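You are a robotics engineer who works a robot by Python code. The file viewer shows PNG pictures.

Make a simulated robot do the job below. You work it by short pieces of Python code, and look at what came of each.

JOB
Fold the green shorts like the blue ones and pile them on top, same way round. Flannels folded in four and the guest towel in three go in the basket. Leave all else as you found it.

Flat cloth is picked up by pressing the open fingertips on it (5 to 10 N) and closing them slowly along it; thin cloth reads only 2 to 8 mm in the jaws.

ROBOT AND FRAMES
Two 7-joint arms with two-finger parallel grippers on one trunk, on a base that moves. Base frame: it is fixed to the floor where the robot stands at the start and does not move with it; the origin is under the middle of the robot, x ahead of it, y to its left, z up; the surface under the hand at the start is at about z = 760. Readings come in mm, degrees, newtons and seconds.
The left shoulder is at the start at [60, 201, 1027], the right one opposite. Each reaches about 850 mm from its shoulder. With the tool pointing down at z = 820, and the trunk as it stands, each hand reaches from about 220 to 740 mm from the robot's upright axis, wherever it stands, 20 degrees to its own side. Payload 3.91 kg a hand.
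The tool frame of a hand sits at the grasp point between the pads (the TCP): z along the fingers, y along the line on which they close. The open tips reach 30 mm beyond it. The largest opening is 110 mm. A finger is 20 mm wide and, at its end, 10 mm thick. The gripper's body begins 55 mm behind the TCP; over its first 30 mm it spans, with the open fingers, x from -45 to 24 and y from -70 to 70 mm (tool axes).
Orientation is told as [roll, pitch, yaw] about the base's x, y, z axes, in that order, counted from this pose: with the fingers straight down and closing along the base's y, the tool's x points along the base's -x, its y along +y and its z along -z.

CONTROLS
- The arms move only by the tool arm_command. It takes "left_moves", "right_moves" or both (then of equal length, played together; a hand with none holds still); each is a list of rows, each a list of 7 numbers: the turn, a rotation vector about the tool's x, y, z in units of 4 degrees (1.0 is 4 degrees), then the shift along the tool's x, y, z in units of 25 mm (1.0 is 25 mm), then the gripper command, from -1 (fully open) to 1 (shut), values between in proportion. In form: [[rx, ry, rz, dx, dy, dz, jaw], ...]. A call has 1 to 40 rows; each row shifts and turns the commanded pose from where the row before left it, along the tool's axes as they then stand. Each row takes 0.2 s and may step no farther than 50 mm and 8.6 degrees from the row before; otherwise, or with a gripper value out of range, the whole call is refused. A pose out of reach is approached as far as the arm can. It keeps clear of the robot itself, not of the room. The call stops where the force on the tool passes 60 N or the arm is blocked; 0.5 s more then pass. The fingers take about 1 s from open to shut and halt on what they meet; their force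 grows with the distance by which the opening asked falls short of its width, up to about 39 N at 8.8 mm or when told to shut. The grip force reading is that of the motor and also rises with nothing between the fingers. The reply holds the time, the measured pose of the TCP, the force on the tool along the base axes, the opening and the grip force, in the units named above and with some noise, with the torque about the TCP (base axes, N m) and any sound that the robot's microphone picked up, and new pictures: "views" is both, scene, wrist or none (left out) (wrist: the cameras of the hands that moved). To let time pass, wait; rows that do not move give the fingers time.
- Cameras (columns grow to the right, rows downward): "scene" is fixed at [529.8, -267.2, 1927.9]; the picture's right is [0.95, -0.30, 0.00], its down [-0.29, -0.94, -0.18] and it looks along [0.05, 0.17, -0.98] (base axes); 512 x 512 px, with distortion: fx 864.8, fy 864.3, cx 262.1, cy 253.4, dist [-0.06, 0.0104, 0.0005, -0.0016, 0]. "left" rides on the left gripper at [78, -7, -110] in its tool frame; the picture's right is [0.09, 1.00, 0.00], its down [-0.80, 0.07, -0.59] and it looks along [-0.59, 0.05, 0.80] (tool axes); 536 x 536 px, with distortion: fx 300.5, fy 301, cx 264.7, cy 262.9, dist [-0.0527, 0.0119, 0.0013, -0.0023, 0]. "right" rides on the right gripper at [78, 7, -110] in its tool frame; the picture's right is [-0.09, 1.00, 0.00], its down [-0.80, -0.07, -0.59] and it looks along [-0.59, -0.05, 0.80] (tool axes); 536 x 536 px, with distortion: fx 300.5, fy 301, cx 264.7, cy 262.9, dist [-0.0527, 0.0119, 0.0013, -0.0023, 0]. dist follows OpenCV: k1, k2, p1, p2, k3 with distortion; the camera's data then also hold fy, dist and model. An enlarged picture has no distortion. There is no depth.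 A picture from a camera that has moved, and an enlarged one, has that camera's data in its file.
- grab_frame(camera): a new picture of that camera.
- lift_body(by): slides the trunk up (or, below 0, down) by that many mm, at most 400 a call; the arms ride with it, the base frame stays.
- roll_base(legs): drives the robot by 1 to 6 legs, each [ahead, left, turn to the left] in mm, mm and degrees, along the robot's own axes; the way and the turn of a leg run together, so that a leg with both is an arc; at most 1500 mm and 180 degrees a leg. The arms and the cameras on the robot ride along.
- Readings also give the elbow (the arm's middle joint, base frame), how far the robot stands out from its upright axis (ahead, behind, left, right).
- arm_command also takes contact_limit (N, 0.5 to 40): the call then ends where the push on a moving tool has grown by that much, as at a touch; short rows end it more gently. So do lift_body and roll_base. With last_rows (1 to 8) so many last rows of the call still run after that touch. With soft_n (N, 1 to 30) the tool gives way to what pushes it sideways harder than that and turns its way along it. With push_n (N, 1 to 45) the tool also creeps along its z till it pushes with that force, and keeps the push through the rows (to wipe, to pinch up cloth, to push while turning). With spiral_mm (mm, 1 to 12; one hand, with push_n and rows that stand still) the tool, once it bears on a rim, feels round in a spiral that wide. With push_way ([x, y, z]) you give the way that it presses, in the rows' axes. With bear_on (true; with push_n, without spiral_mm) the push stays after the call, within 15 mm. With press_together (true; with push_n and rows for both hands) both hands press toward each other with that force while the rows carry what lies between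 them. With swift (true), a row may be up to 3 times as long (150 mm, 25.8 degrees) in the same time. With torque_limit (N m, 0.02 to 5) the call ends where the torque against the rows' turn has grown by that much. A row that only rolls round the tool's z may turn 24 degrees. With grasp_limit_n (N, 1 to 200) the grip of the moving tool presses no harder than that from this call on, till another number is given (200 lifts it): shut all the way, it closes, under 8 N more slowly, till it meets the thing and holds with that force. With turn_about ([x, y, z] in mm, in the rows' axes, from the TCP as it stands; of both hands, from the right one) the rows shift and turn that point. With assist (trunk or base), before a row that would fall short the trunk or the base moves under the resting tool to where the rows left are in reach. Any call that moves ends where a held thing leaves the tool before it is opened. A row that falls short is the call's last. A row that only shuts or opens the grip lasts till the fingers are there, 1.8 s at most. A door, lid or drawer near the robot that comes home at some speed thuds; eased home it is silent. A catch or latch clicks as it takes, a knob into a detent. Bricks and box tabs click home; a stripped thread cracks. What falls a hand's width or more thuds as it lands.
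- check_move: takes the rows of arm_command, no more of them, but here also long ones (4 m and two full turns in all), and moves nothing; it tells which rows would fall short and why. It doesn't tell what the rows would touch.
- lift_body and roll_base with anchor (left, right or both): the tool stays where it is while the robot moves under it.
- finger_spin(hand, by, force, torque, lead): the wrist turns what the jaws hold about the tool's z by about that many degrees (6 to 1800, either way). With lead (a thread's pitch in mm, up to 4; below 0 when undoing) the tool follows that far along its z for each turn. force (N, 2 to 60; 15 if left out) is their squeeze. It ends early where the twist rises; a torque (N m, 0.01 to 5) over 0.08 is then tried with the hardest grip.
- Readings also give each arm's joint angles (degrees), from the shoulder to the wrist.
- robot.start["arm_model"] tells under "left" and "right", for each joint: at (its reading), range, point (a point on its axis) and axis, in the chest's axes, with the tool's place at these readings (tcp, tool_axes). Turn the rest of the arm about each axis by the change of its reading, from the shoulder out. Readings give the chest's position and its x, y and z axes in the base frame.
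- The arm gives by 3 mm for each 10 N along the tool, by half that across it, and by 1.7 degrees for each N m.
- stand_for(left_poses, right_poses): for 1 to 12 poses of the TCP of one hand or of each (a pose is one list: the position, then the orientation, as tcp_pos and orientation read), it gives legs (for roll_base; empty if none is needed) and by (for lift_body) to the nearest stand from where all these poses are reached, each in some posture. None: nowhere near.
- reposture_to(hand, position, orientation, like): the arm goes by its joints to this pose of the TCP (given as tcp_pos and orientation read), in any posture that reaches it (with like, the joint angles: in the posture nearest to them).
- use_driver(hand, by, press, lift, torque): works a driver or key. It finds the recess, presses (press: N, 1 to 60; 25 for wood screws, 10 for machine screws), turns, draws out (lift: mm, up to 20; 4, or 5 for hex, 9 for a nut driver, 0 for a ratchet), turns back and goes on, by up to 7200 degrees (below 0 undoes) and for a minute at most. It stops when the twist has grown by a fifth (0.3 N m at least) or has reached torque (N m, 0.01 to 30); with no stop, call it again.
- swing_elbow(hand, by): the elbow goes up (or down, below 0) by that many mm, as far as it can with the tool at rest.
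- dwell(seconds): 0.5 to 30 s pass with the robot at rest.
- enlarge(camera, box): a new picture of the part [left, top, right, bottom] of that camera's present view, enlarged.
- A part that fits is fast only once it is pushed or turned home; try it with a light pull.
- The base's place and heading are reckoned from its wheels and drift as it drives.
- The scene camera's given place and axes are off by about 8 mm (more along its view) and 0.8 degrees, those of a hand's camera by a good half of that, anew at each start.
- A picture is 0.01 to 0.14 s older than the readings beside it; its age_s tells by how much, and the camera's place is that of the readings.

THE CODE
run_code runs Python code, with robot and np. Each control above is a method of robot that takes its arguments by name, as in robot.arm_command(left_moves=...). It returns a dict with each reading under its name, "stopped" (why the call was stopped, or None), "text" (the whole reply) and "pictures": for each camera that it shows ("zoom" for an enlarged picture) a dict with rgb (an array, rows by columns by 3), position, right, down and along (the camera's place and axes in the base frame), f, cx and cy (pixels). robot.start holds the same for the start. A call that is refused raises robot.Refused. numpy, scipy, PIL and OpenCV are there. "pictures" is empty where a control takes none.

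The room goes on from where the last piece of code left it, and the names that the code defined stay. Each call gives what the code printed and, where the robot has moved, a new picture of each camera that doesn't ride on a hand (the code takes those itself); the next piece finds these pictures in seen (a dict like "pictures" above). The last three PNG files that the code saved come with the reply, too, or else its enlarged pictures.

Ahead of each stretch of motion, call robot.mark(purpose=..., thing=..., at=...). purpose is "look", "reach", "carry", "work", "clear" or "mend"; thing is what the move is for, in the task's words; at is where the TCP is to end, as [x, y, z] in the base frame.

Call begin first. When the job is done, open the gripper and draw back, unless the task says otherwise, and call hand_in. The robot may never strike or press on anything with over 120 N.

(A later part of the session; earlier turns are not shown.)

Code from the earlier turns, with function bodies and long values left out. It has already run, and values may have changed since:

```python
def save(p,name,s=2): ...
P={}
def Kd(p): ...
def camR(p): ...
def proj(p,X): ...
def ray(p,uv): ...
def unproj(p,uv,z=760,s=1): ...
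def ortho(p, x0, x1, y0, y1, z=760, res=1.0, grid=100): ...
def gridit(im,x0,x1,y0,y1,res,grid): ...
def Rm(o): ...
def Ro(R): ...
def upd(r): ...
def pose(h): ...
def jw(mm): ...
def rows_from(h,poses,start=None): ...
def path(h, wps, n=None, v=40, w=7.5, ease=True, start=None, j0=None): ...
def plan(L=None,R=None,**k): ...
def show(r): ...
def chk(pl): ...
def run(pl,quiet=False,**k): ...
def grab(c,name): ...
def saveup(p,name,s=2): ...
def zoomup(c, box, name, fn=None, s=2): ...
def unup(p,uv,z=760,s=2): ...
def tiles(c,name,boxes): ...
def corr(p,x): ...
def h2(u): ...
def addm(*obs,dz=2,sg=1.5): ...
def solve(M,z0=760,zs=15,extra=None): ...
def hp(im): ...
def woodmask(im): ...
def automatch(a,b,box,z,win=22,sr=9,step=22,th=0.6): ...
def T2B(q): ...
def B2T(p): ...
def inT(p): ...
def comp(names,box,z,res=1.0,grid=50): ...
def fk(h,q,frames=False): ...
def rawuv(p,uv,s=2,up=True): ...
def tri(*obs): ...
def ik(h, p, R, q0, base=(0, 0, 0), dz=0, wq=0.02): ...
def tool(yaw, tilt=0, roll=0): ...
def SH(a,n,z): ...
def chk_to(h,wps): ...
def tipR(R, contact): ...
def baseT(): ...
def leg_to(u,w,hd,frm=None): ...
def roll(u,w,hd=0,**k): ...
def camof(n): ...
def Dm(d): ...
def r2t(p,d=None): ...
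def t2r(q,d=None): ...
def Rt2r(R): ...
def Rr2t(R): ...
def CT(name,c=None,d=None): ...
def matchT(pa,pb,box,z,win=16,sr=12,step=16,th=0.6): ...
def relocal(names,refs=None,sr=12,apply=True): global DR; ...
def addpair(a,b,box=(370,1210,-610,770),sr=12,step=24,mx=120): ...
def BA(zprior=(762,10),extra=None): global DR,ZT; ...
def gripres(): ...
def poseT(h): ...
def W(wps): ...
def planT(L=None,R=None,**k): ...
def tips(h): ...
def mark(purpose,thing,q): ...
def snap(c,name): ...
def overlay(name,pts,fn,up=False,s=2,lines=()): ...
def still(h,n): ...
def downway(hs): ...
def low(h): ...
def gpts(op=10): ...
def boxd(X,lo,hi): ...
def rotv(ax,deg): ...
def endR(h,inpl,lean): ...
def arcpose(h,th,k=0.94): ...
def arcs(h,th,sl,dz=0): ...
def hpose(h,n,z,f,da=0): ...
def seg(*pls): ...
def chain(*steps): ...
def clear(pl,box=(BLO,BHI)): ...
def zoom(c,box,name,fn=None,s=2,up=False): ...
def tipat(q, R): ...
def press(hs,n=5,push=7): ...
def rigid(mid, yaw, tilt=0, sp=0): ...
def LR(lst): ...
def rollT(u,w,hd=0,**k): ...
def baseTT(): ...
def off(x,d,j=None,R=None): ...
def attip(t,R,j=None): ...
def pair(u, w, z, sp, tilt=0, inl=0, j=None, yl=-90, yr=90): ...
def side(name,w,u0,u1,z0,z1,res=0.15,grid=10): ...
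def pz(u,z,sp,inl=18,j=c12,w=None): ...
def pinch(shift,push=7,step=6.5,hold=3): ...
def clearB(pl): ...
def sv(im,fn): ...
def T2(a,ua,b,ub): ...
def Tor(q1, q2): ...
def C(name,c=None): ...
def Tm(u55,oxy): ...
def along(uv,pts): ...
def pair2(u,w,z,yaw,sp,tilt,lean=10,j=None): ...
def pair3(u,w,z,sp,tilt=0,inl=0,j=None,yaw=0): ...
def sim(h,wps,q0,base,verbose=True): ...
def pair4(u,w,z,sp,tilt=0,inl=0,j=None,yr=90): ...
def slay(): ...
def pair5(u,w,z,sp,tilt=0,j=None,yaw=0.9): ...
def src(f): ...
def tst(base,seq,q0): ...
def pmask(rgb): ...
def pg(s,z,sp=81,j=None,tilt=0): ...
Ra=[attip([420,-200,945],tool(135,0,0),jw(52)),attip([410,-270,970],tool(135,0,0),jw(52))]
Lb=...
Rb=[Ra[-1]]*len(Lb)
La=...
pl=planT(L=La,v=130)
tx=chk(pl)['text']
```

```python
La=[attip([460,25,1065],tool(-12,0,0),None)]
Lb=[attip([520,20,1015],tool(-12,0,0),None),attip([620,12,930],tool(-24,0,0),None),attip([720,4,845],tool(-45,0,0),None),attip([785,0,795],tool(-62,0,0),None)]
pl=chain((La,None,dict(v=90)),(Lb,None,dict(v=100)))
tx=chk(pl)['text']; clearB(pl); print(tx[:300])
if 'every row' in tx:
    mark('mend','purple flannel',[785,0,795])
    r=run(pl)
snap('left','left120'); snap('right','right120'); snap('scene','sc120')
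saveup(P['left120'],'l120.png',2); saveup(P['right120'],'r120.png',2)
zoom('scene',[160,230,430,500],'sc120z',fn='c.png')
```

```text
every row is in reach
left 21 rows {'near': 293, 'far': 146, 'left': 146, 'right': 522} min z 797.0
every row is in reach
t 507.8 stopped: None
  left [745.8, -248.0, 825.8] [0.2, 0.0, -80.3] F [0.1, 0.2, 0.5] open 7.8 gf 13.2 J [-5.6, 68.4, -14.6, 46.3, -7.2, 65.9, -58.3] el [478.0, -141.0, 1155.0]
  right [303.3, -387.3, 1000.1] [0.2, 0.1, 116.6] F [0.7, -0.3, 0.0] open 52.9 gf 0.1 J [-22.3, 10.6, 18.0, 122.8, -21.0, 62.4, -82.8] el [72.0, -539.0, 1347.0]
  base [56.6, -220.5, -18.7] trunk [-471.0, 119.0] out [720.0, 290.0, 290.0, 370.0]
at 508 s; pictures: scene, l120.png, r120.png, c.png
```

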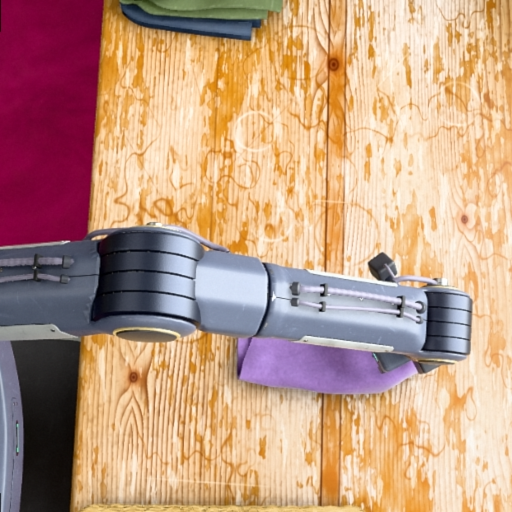

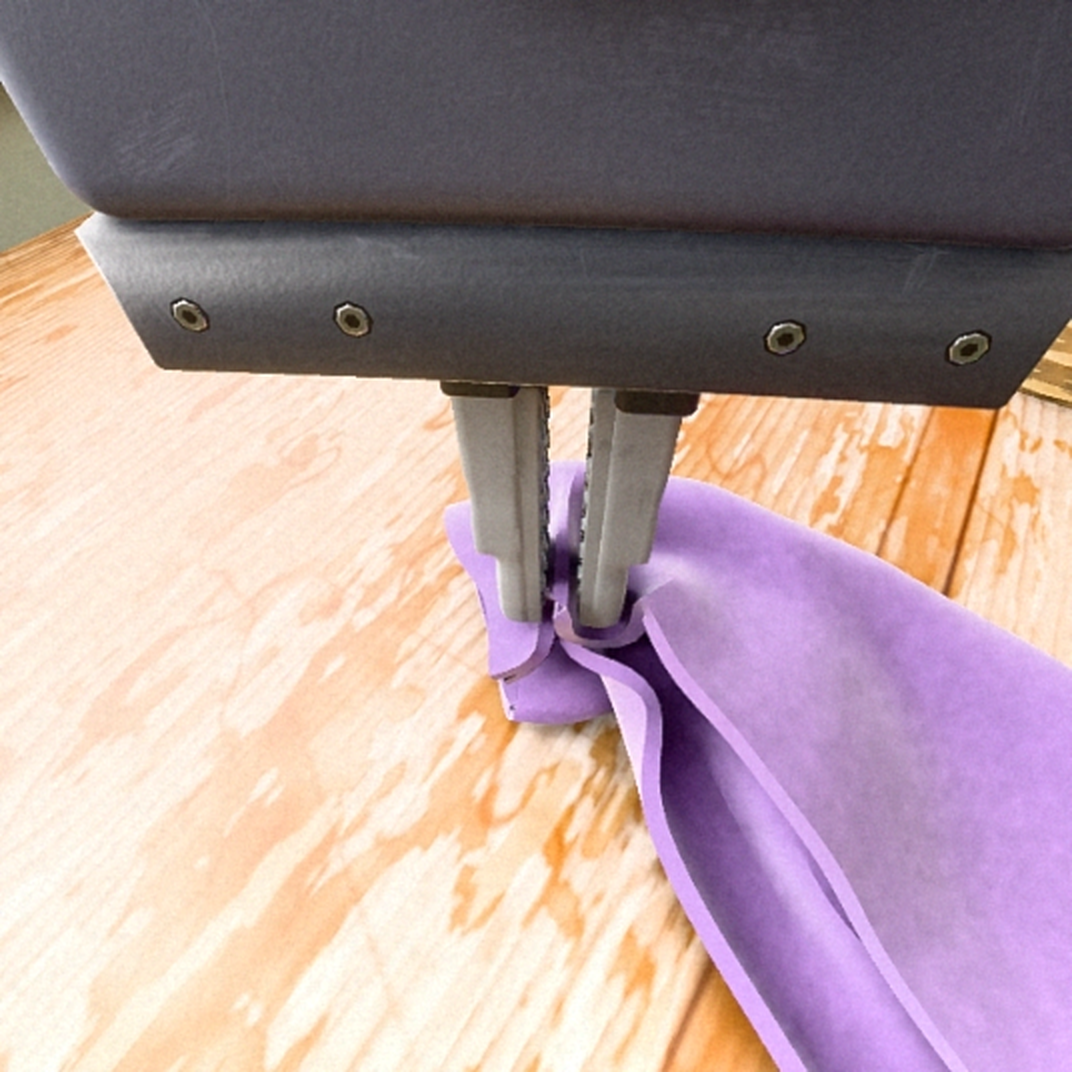

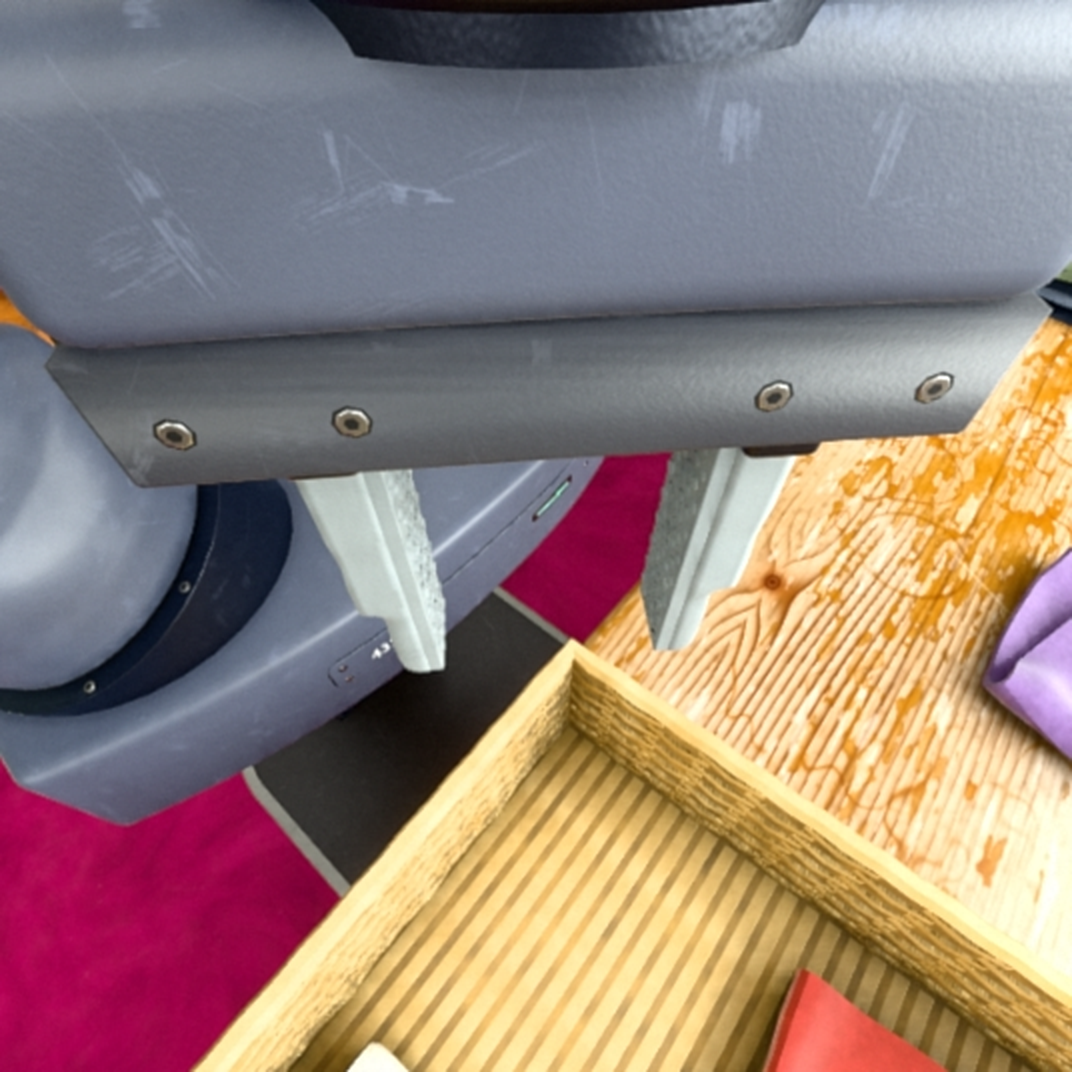

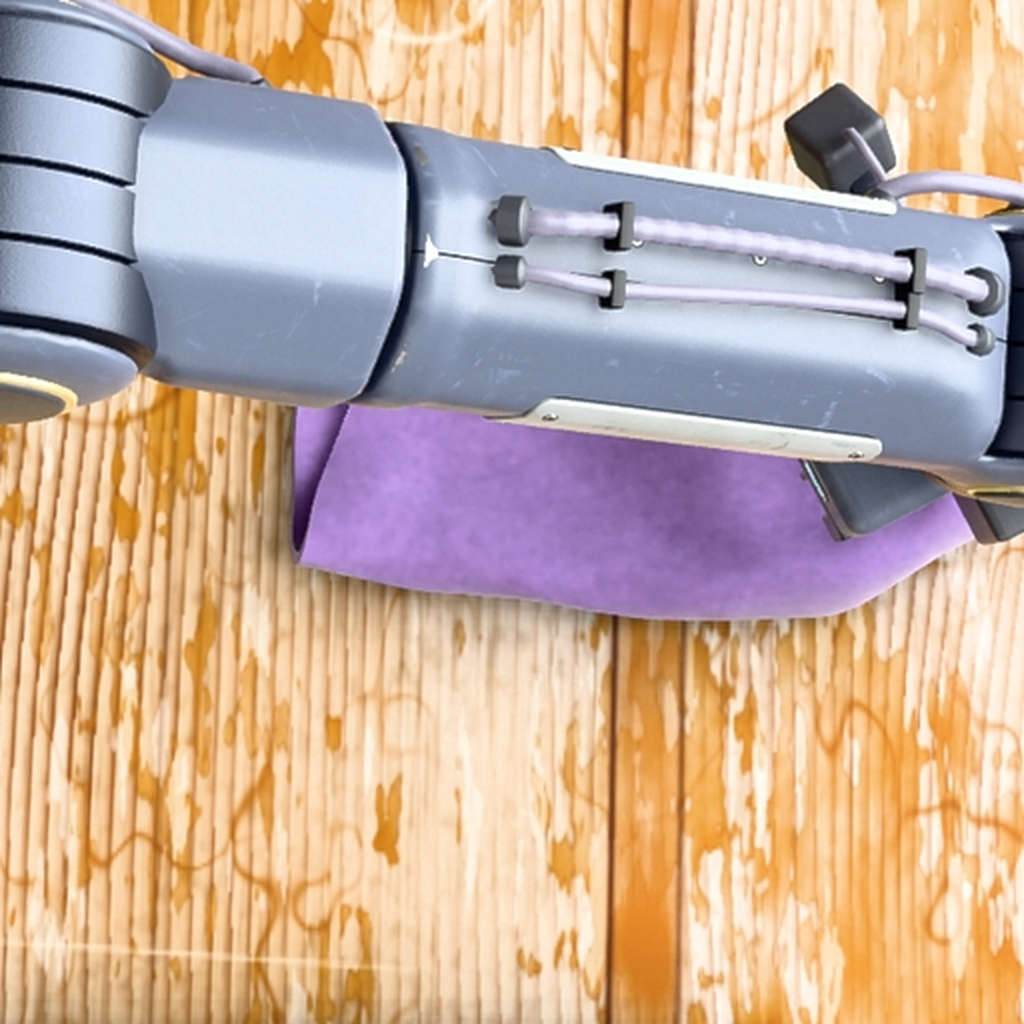

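```python
mark('reach','purple flannel',[450,-80,970])
r=rollT(150,0,0,anchor='left')
print(baseTT(),tips('left'),tips('right'))
snap('left','left121'); snap('right','right121'); snap('scene','sc121')
relocal(['left121','right121'],refs=['sc18','left83','left86','right86'],sr=18)
print(baseTT(),tips('left'),tips('right'))
saveup(P['right121'],'r121.png',2)
zoom('scene',[180,200,450,470],'sc121z',fn='c.png')
```

```text
leg [ 26.5 190.    0.3]
t 512.2 stopped: None
  left [748.6, -249.3, 826.4] [0.1, 0.1, -80.4] F [0.0, 0.5, 0.4] open 7.8 gf 13.2 J [-23.0, 76.3, -14.9, 43.0, -5.1, 67.7, -40.9] el [523.0, -65.0, 1147.0]
  right [393.1, -214.6, 1000.1] [0.2, 0.1, 116.7] F [0.8, -0.2, -0.1] open 52.9 gf 0.1 J [-22.3, 10.6, 18.0, 122.8, -21.0, 62.4, -82.8] el [162.0, -367.0, 1347.0]
  base [143.0, -52.7, -18.5] trunk [-471.0, 119.0] out [700.0, 290.0, 290.0, 370.0]
baseT [152.4  -3.3   0.5]
[152.1  -3.5  -0.1] [788.8   0.8 796.4] [440.4 -78.4 970.1]
left121 sc18 84 [-1.4 -0. ] [0.8 1.1]
left121 left83 36 [-1.1 -0.5] [0.4 1.1]
left121 left86 19 [-0.4 -3.3] [2.9 2.7]
right121 sc18 264 [-3.5 -1. ] [0.2 1. ]
right121 left83 1 [-1.6 -1.3] [0. 0.]
shift at [623.9  56.5] [-3.21, -0.77, 0.09] med res 0.5786607893135312 DR [-3.37, -0.29, -0.54]
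[149.  -5.  -0.] [785.7   0.3 796.4] [437.4 -79.5 970.1]
at 512 s; pictures: scene, r121.png, c.png
```

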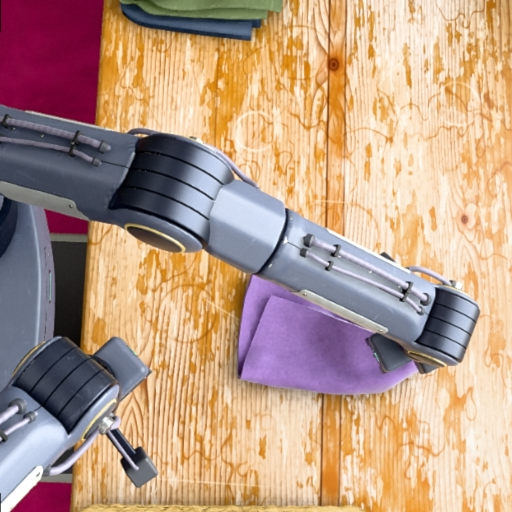

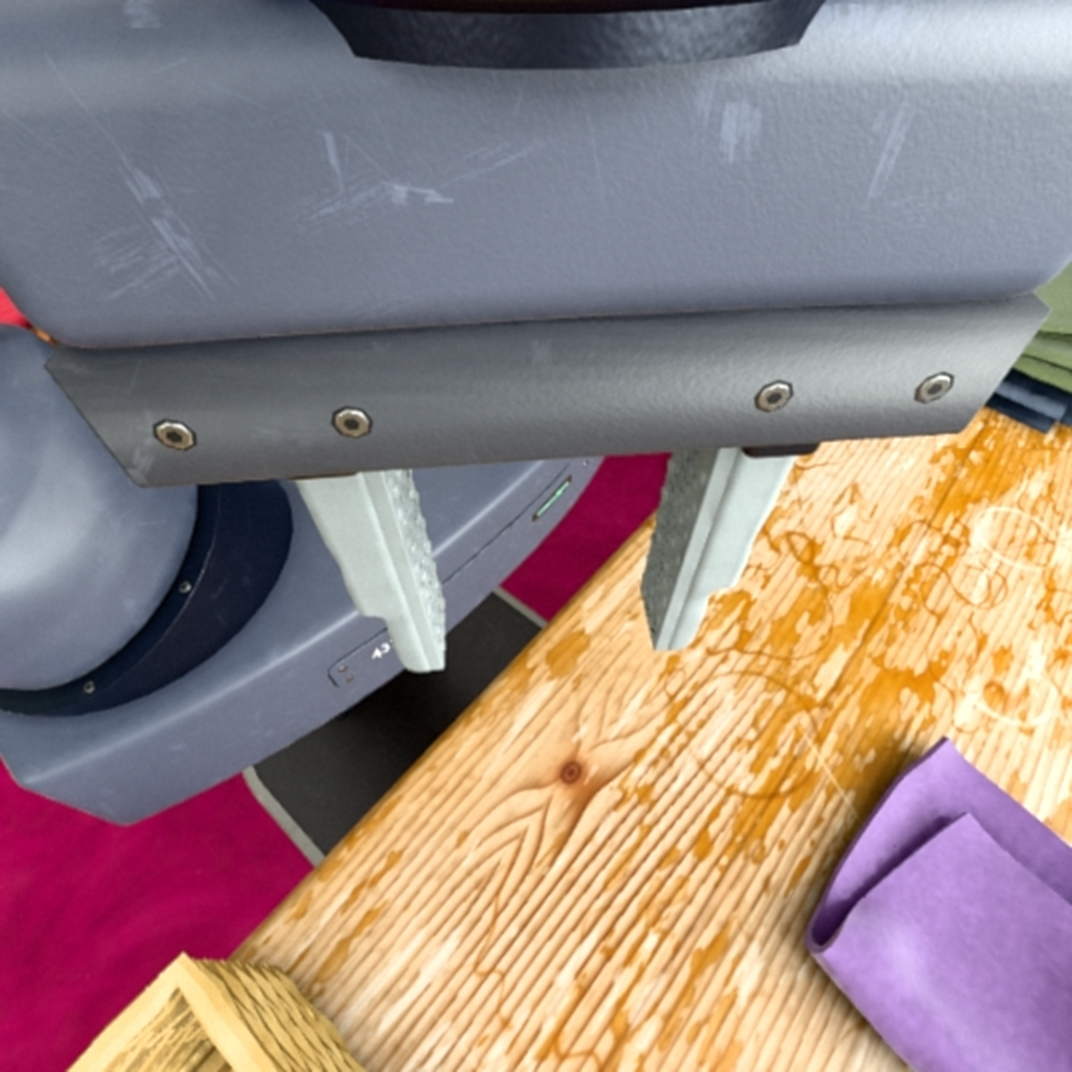

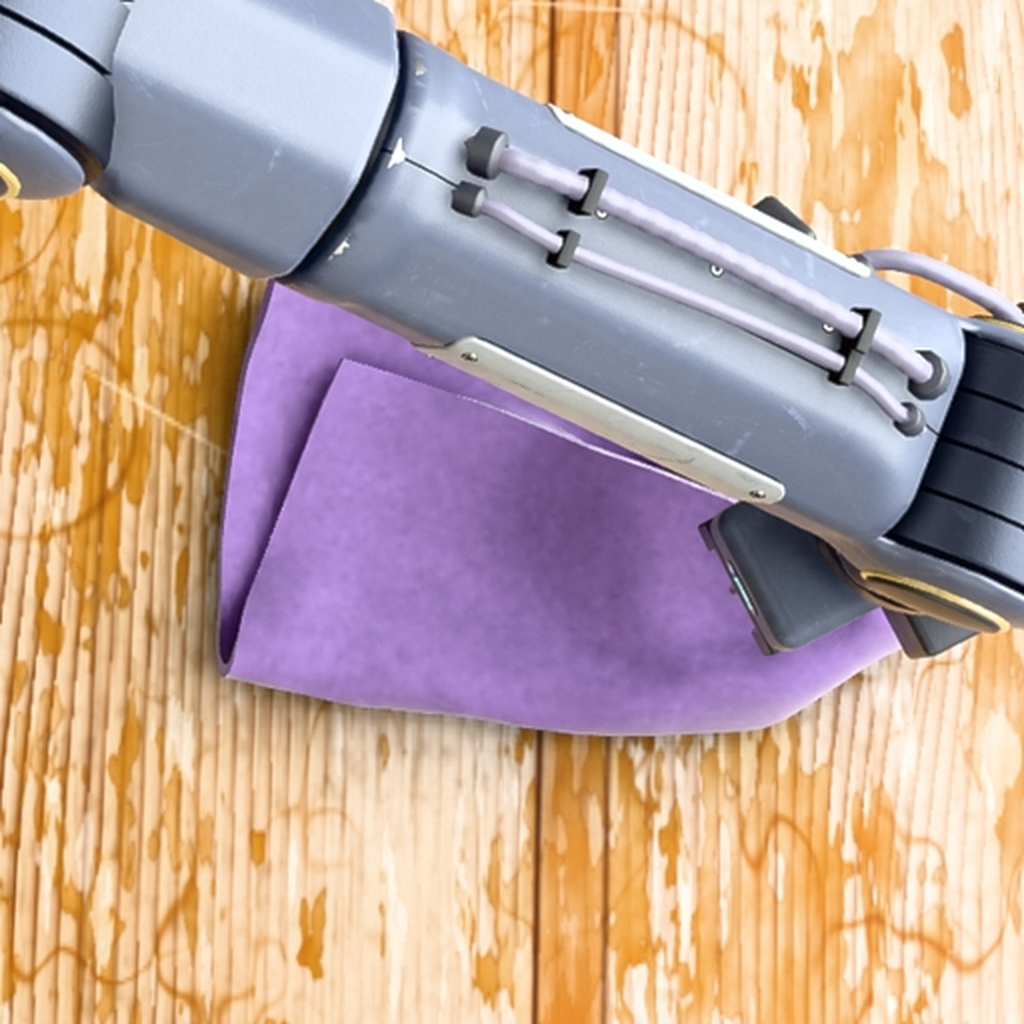

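```python
La=[attip([788,70,805],tool(-62,0,0),None),attip([765,145,795],tool(-60,0,0),None)]
Ra=[attip([490,-50,930],tool(125,0,0),jw(50)),attip([555,-10,870],tool(115,0,0),jw(50))]
pl=planT(L=La,R=Ra,v=80)
tx=chk(pl)['text']; clearB(pl); print(tx[:300])
if 'every row' in tx:
    mark('mend','purple flannel',[765,145,795])
    r=run(pl)
snap('left','left122'); snap('right','right122'); snap('scene','sc122')
saveup(P['left122'],'l122.png',2); saveup(P['right122'],'r122.png',2)
```

```text
every row is in reach
left 5 rows {'near': 398, 'far': 167, 'left': 168, 'right': 543} min z 797.0
right 5 rows {'near': 153, 'far': 218, 'left': 150, 'right': 484} min z 872.0
hands apart 142
every row is in reach
t 513.8 stopped: None
  left [774.3, -105.1, 825.4] [0.1, -0.2, -78.7] F [-0.1, 0.0, 0.4] open 7.8 gf 12.7 J [-12.8, 62.2, -15.8, 63.7, -7.1, 56.7, -50.9] el [540.0, 18.0, 1198.0]
  right [526.4, -185.5, 899.3] [0.0, 0.0, 96.5] F [0.7, -0.3, -0.1] open 50.0 gf 0.1 J [-25.0, 41.0, 8.9, 103.9, -30.0, 50.6, -60.6] el [328.0, -326.0, 1299.0]
  base [142.9, -52.8, -18.5] trunk [-471.0, 119.0] out [670.0, 290.0, 290.0, 290.0]
at 514 s; pictures: scene, l122.png, r122.png
```

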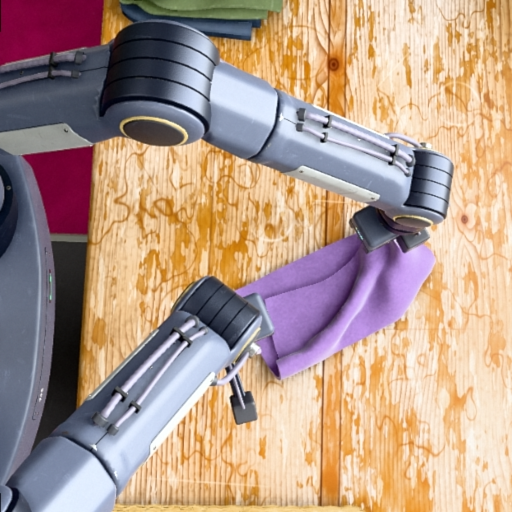

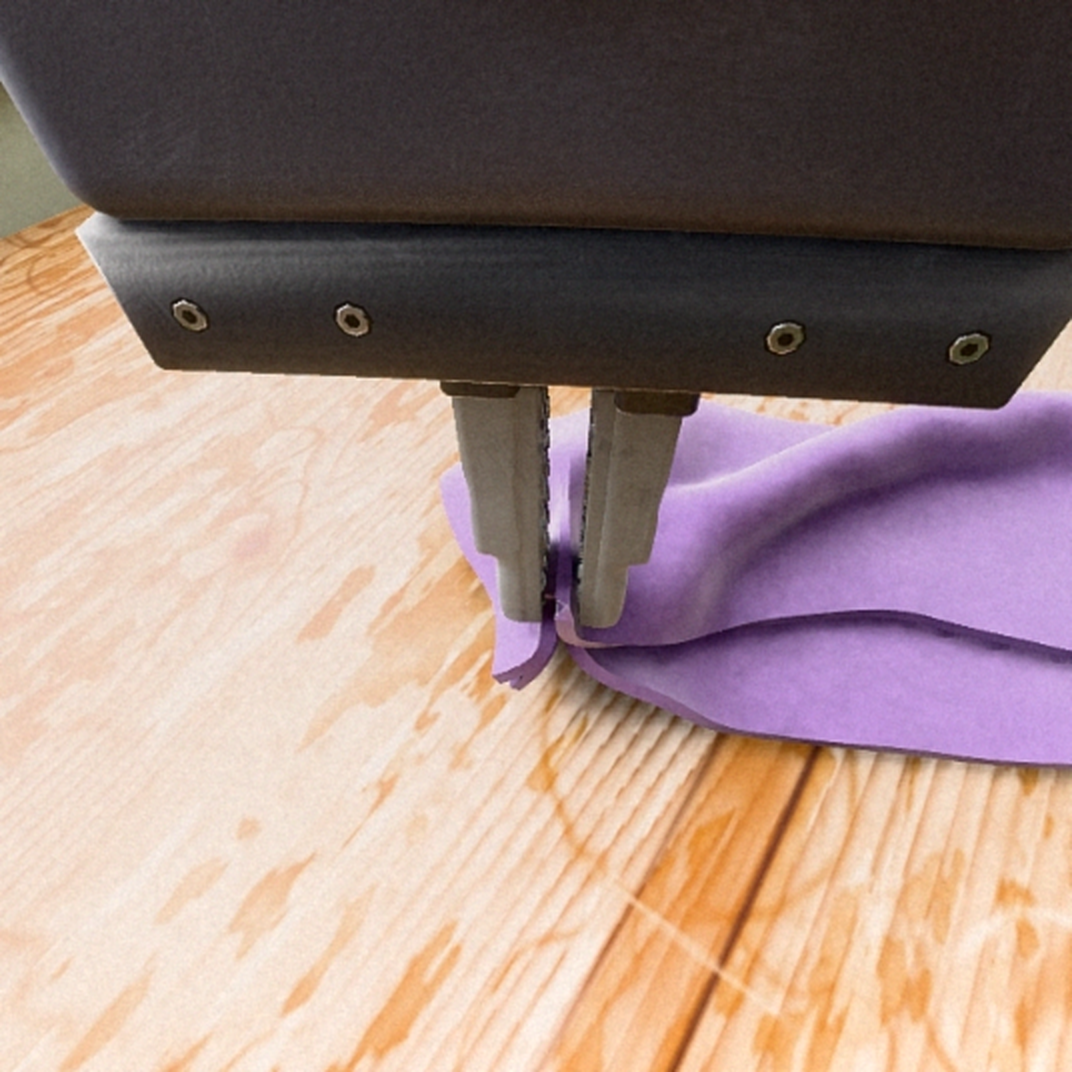

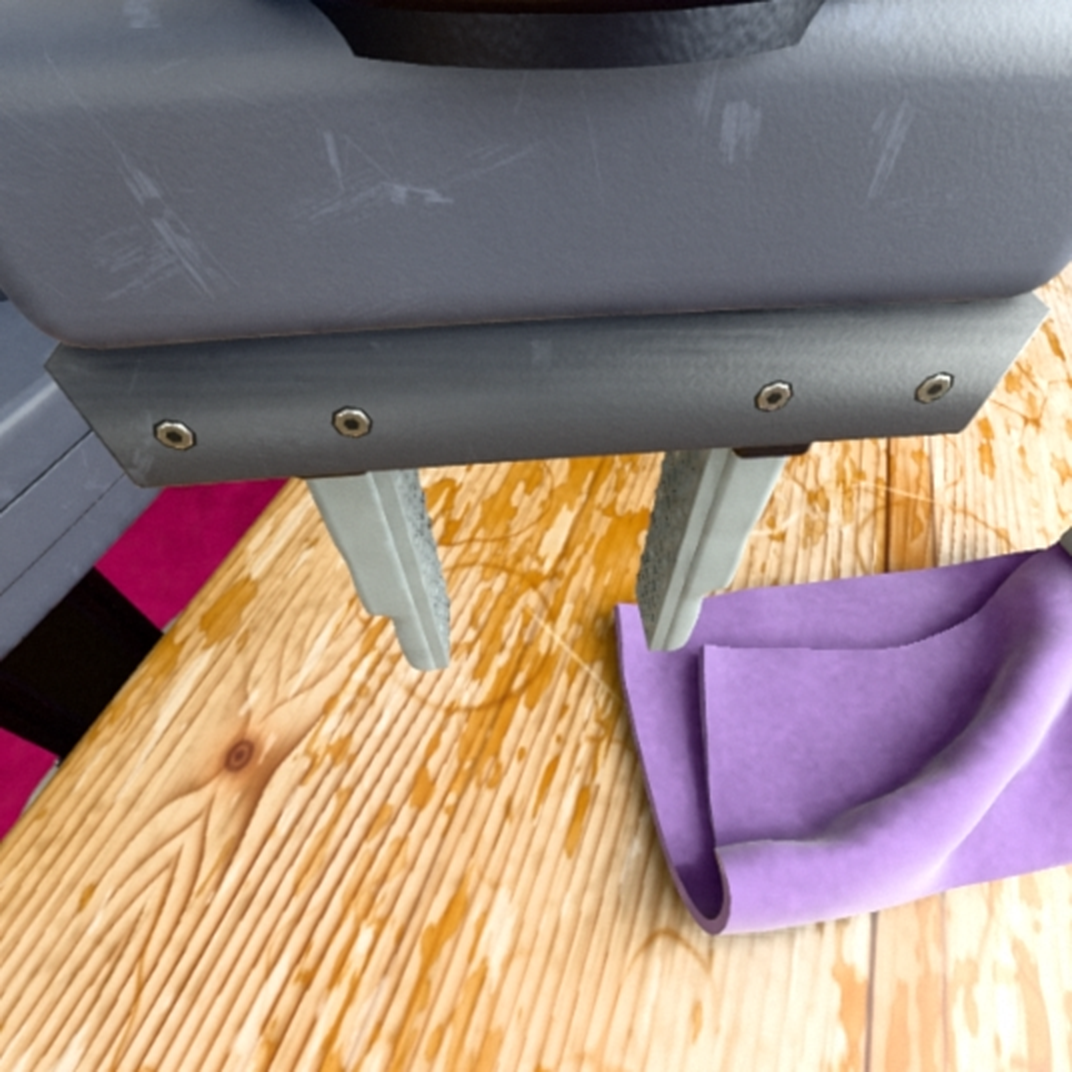

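```python
cr=CT('right122');cl=CT('left122')
for nm,uv,z in [('c3',(616,604),764),('c3 edge',(800,584),764),('c3 edge',(1000,557),765),('c3 end',(660,830),764),('c4',(704,646),768),('c4 edge',(850,650),768),('c4 edge',(950,630),769),('c4 end',(712,800),768),('fold end',(718,932),768),('fold',(950,890),768)]:
    print(nm,np.round(unup(cr,uv,z)[0],1))
print(tips('left'))
```

```text
c3 [563.4  67.7 764. ]
c3 edge [644.9 108.6 764. ]
c3 edge [740.8 158.9 765. ]
c3 end [606.  -22.7 764. ]
c4 [606.4  57.5 768. ]
c4 edge [668.7  77.2 768. ]
c4 edge [711.9 102.3 769. ]
c4 end [621.9  -6.6 768. ]
fold end [632.1 -49.4 768. ]
fold [708.9  -9.8 768. ]
[764.5 145.1 795.4]
at 514 s; pictures: none, as the robot has not moved
```

```python
j56=jw(56)
tl_=tips('left')
La=[attip([tl_[0],tl_[1],792],tool(-61,0,-8),None),attip([tl_[0]+1,tl_[1],790],tool(-62,0,-14),None)]
Ra=[attip([640,45,815],tool(110,0,0),j56),attip([655,55,773],tool(108,0,0),j56)]
pl=planT(L=La,R=Ra,v=90)
tx=chk(pl)['text']; clearB(pl); print(tx[:300])
if 'every row' in tx:
    mark('mend','purple flannel',[612,73,768])
    r=run(pl,quiet=True)
    press(['right'],n=3,push=3.5)
    t0=tips('right')
    pl=planT(R=[attip([t0[0]-43,t0[1]+18,t0[2]],tool(117,0,0),j56)],v=35)
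    r=run(pl,push_n=3.5,push_way=downway(['right']))
snap('right','right123'); snap('scene','sc123'); snap('left','left123')
saveup(P['right123'],'r123.png',2); saveup(P['left123'],'l123.png',2); print(tips('right'))
```

```text
every row is in reach
left 5 rows {'near': 448, 'far': 291, 'left': 291, 'right': 668} min z 789.5
right 5 rows {'near': 236, 'far': 176, 'left': 163, 'right': 502} min z 775.0
hands apart 46
every row is in reach
t 516.2 stopped: None
  left [782.8, -104.2, 818.9] [-14.0, 0.1, -80.3] F [0.4, -0.1, 0.2] open 7.7 gf 12.4 J [-5.6, 70.9, -10.9, 44.3, -2.7, 77.8, -57.6] el [570.0, 26.0, 1142.0]
  right [642.5, -155.6, 799.7] [0.1, 0.2, 89.9] F [0.6, -0.4, 1.4] open 54.9 gf 0.0 J [-24.9, 67.0, 5.8, 75.4, -30.3, 51.6, -59.2] el [429.0, -279.0, 1196.0]
  base [142.9, -52.8, -18.5] trunk [-471.0, 119.0] out [710.0, 290.0, 290.0, 290.0]
{'right': (array([655.3,  55.4, 769.7]), np.float64(769.7))}
t 517.1 stopped: None
  left [782.3, -104.4, 818.7] [-14.1, 0.1, -80.4] F [-1.5, 0.1, -0.3] open 7.7 gf 12.3 J [-5.6, 71.0, -10.8, 44.2, -2.7, 77.9, -57.7] el [571.0, 25.0, 1141.0]
  right [607.2, -124.9, 798.8] [-0.3, -0.1, 98.2] F [3.0, -1.1, 2.5] open 54.9 gf 0.2 J [-27.9, 65.0, 7.1, 83.2, -32.6, 47.5, -60.0] el [421.0, -268.0, 1210.0]
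  base [142.9, -52.8, -18.5] trunk [-471.0, 119.0] out [710.0, 290.0, 290.0, 300.0]
[612.3  73.6 768.8]
at 517 s; pictures: scene, r123.png, l123.png
```

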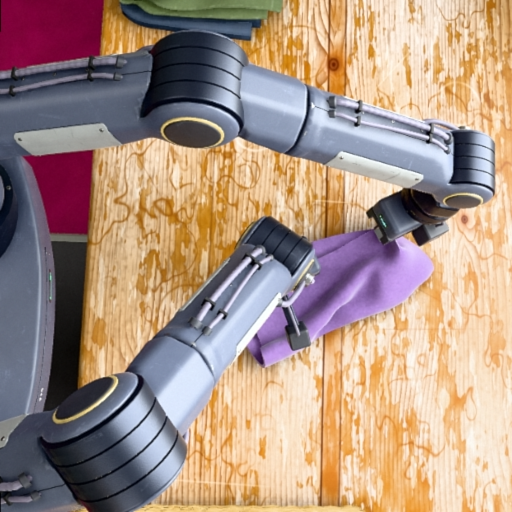

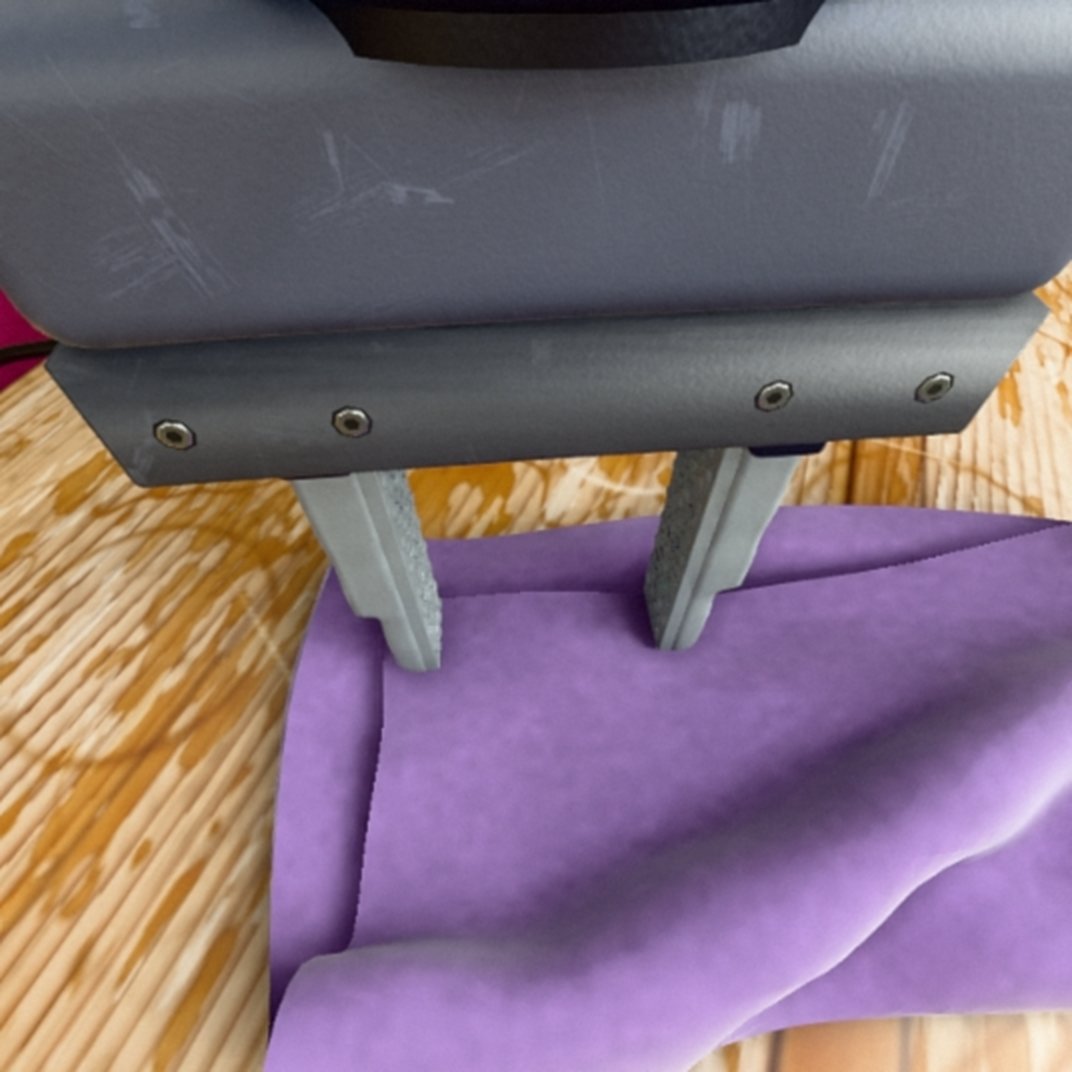

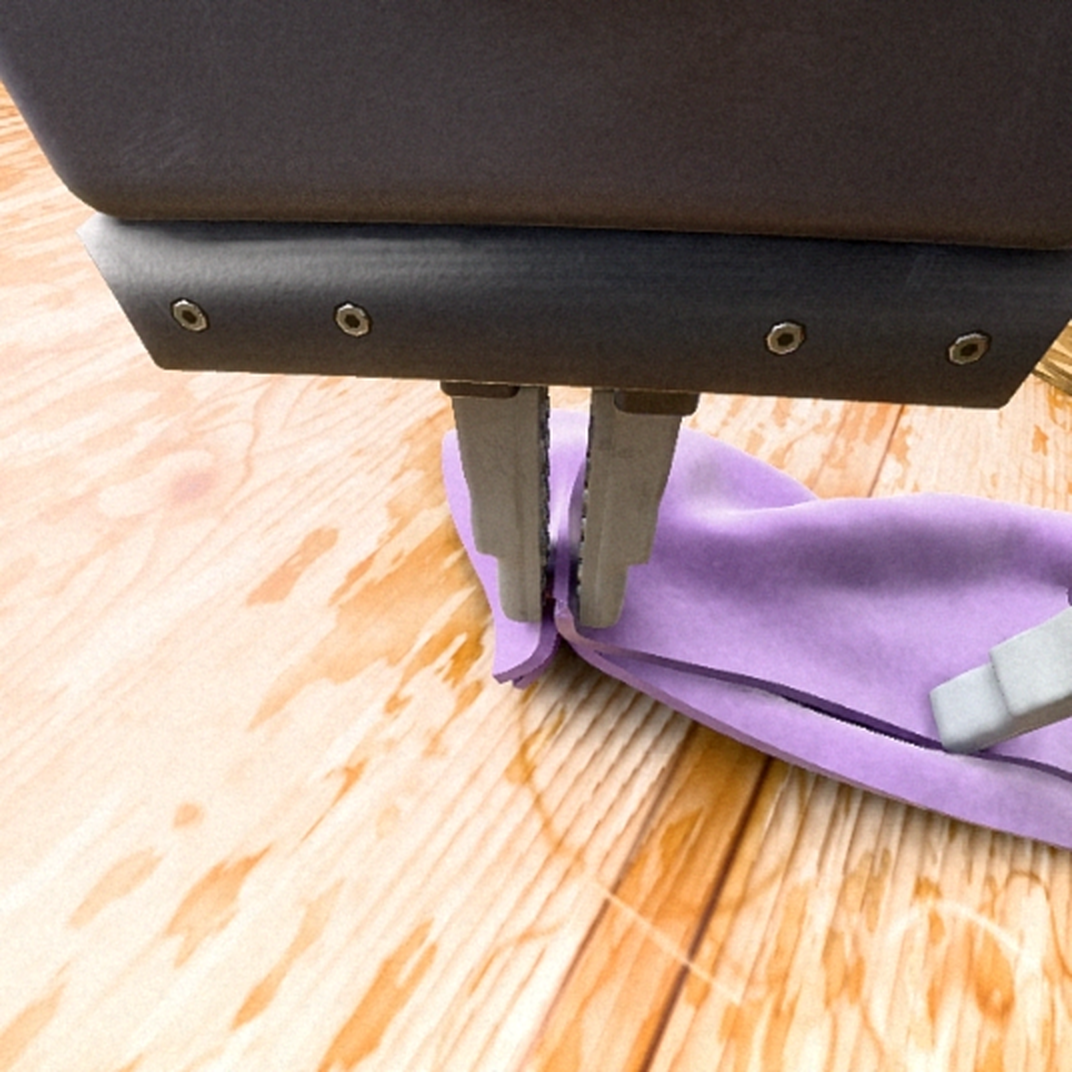

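```python
yv=np.array([np.sin(np.radians(62)),np.cos(np.radians(62))]); tl_=tips('left'); tr_=tips('right')
Rh=attip([tr_[0],tr_[1],tr_[2]-0.5],tool(117,0,0),j56)
p0_=tl_[:2]+2*yv
La=[attip([p0_[0],p0_[1],769.5],tool(-62,0,-2),None)]
p1_=p0_+26*yv
Lb=[attip([p1_[0],p1_[1],768.5],tool(-62,0,0),jw(60))]
Lc=[attip([p1_[0],p1_[1]+3,800],tool(-62,0,0),jw(62)),attip([720,235,890],tool(-62,0,0),jw(62))]
Rc=[attip([tr_[0],tr_[1],800],tool(117,0,0),j56),attip([615,-5,860],tool(95,0,0),jw(48))]
pl=chain((La,[Rh],dict(v=45)),(Lb,[Rh],dict(n=9)),(Lc,Rc,dict(v=110)))
tx=chk(pl)['text']; clearB(pl); print(tx[:300])
if 'every row' in tx:
    mark('clear','purple flannel',[720,235,890])
    r=run(pl)
snap('right','right124'); snap('scene','sc124'); snap('left','left124')
saveup(P['right124'],'r124.png',2); saveup(P['left124'],'l124.png',2)
zoom('scene',[200,170,470,440],'sc124z',fn='c.png')
```

```text
every row is in reach
left 16 rows {'near': 450, 'far': 291, 'left': 291, 'right': 669} min z 770.5
right 16 rows {'near': 255, 'far': 190, 'left': 169, 'right': 492} min z 770.3
hands apart 62
every row is in reach
t 520.9 stopped: None
  left [761.1, -5.8, 919.8] [0.0, -0.1, -80.4] F [0.1, 0.4, -0.2] open 60.4 gf 0.1 J [-10.0, 43.9, -18.0, 74.9, -8.6, 61.7, -60.6] el [500.0, 88.0, 1270.0]
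  right [585.2, -200.8, 889.7] [0.1, -0.2, 76.7] F [0.9, -0.3, -0.1] open 48.8 gf 0.0 J [-24.6, 47.7, 4.5, 91.4, -26.1, 53.7, -49.6] el [359.0, -316.0, 1276.0]
  base [143.0, -52.8, -18.5] trunk [-471.0, 119.0] out [630.0, 290.0, 330.0, 290.0]
at 521 s; pictures: scene, r124.png, l124.png, c.png
```

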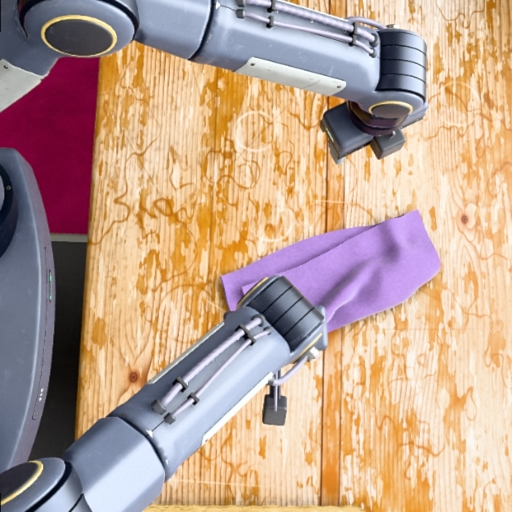

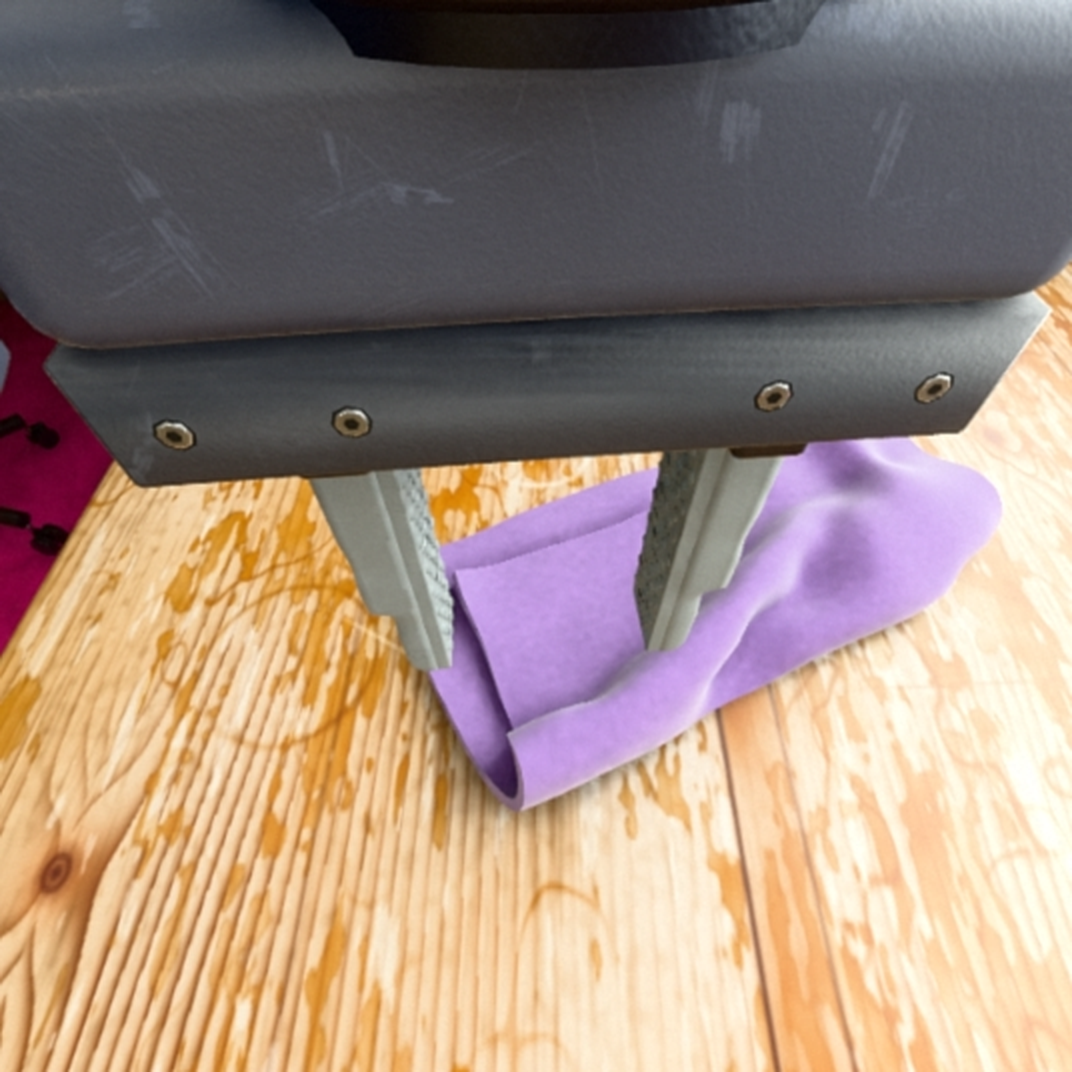

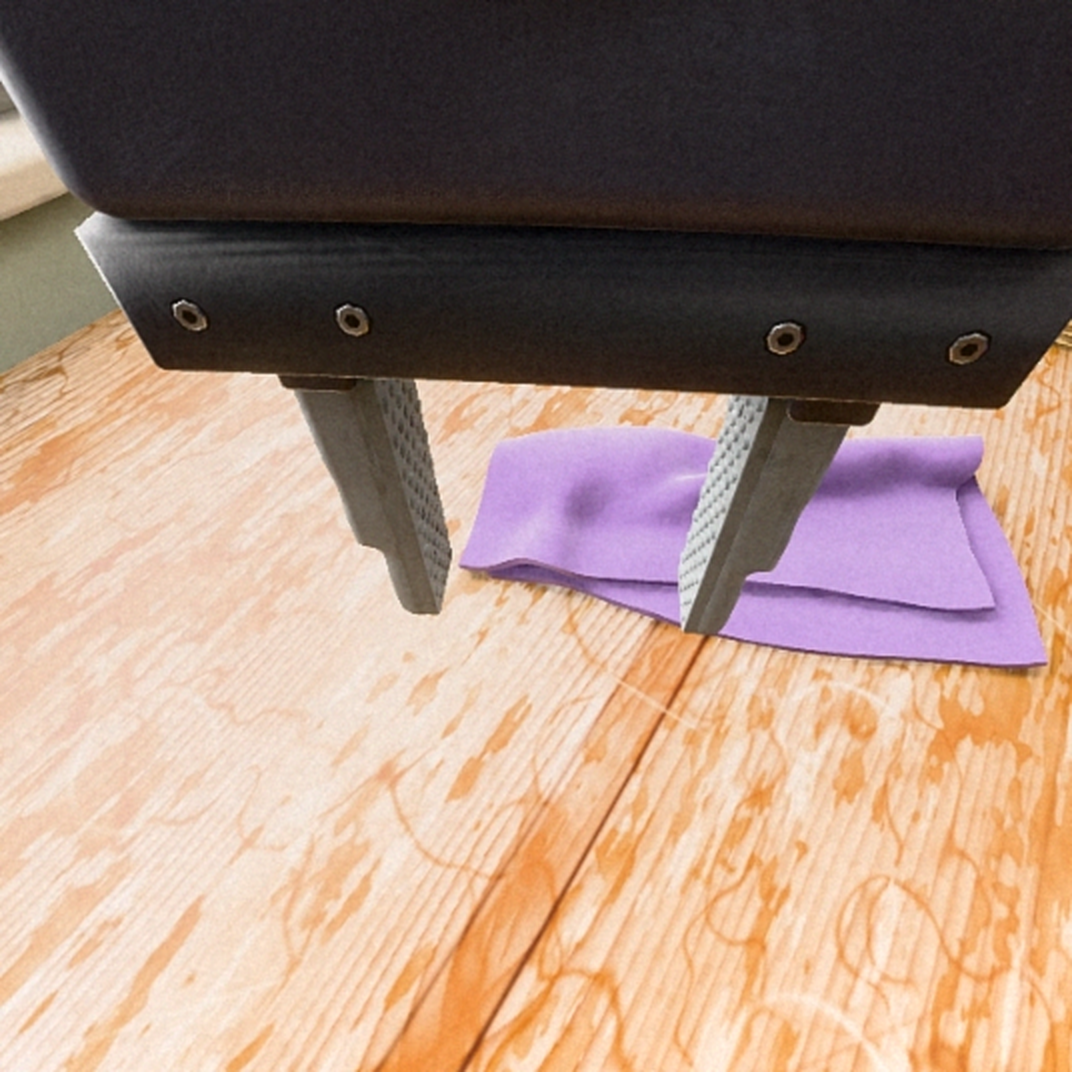

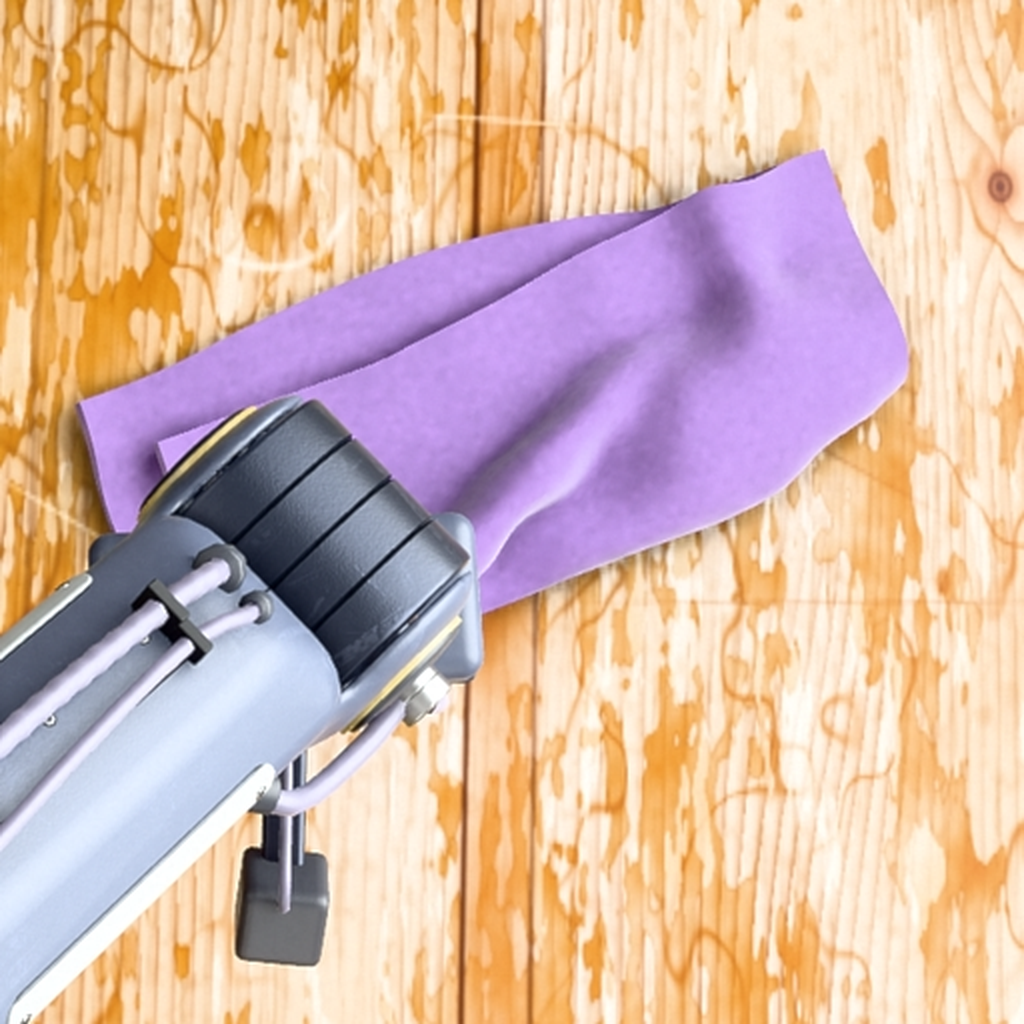

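```python
sv(ortho(CT('sc124z'),530,860,-90,200,z=772,res=0.35,grid=50),'c.png')
cr=CT('right124');cl=CT('left124')
print('loop end top',T2(cl,(981,437),cr,(510,735)))
zoomup('left',[440,400,760,660],'left124a',fn='a.png')
```

```text
loop end top (array([605.9, -15.3, 803. ]), [2.5, 2.5])
at 521 s; pictures: c.png, a.png
```

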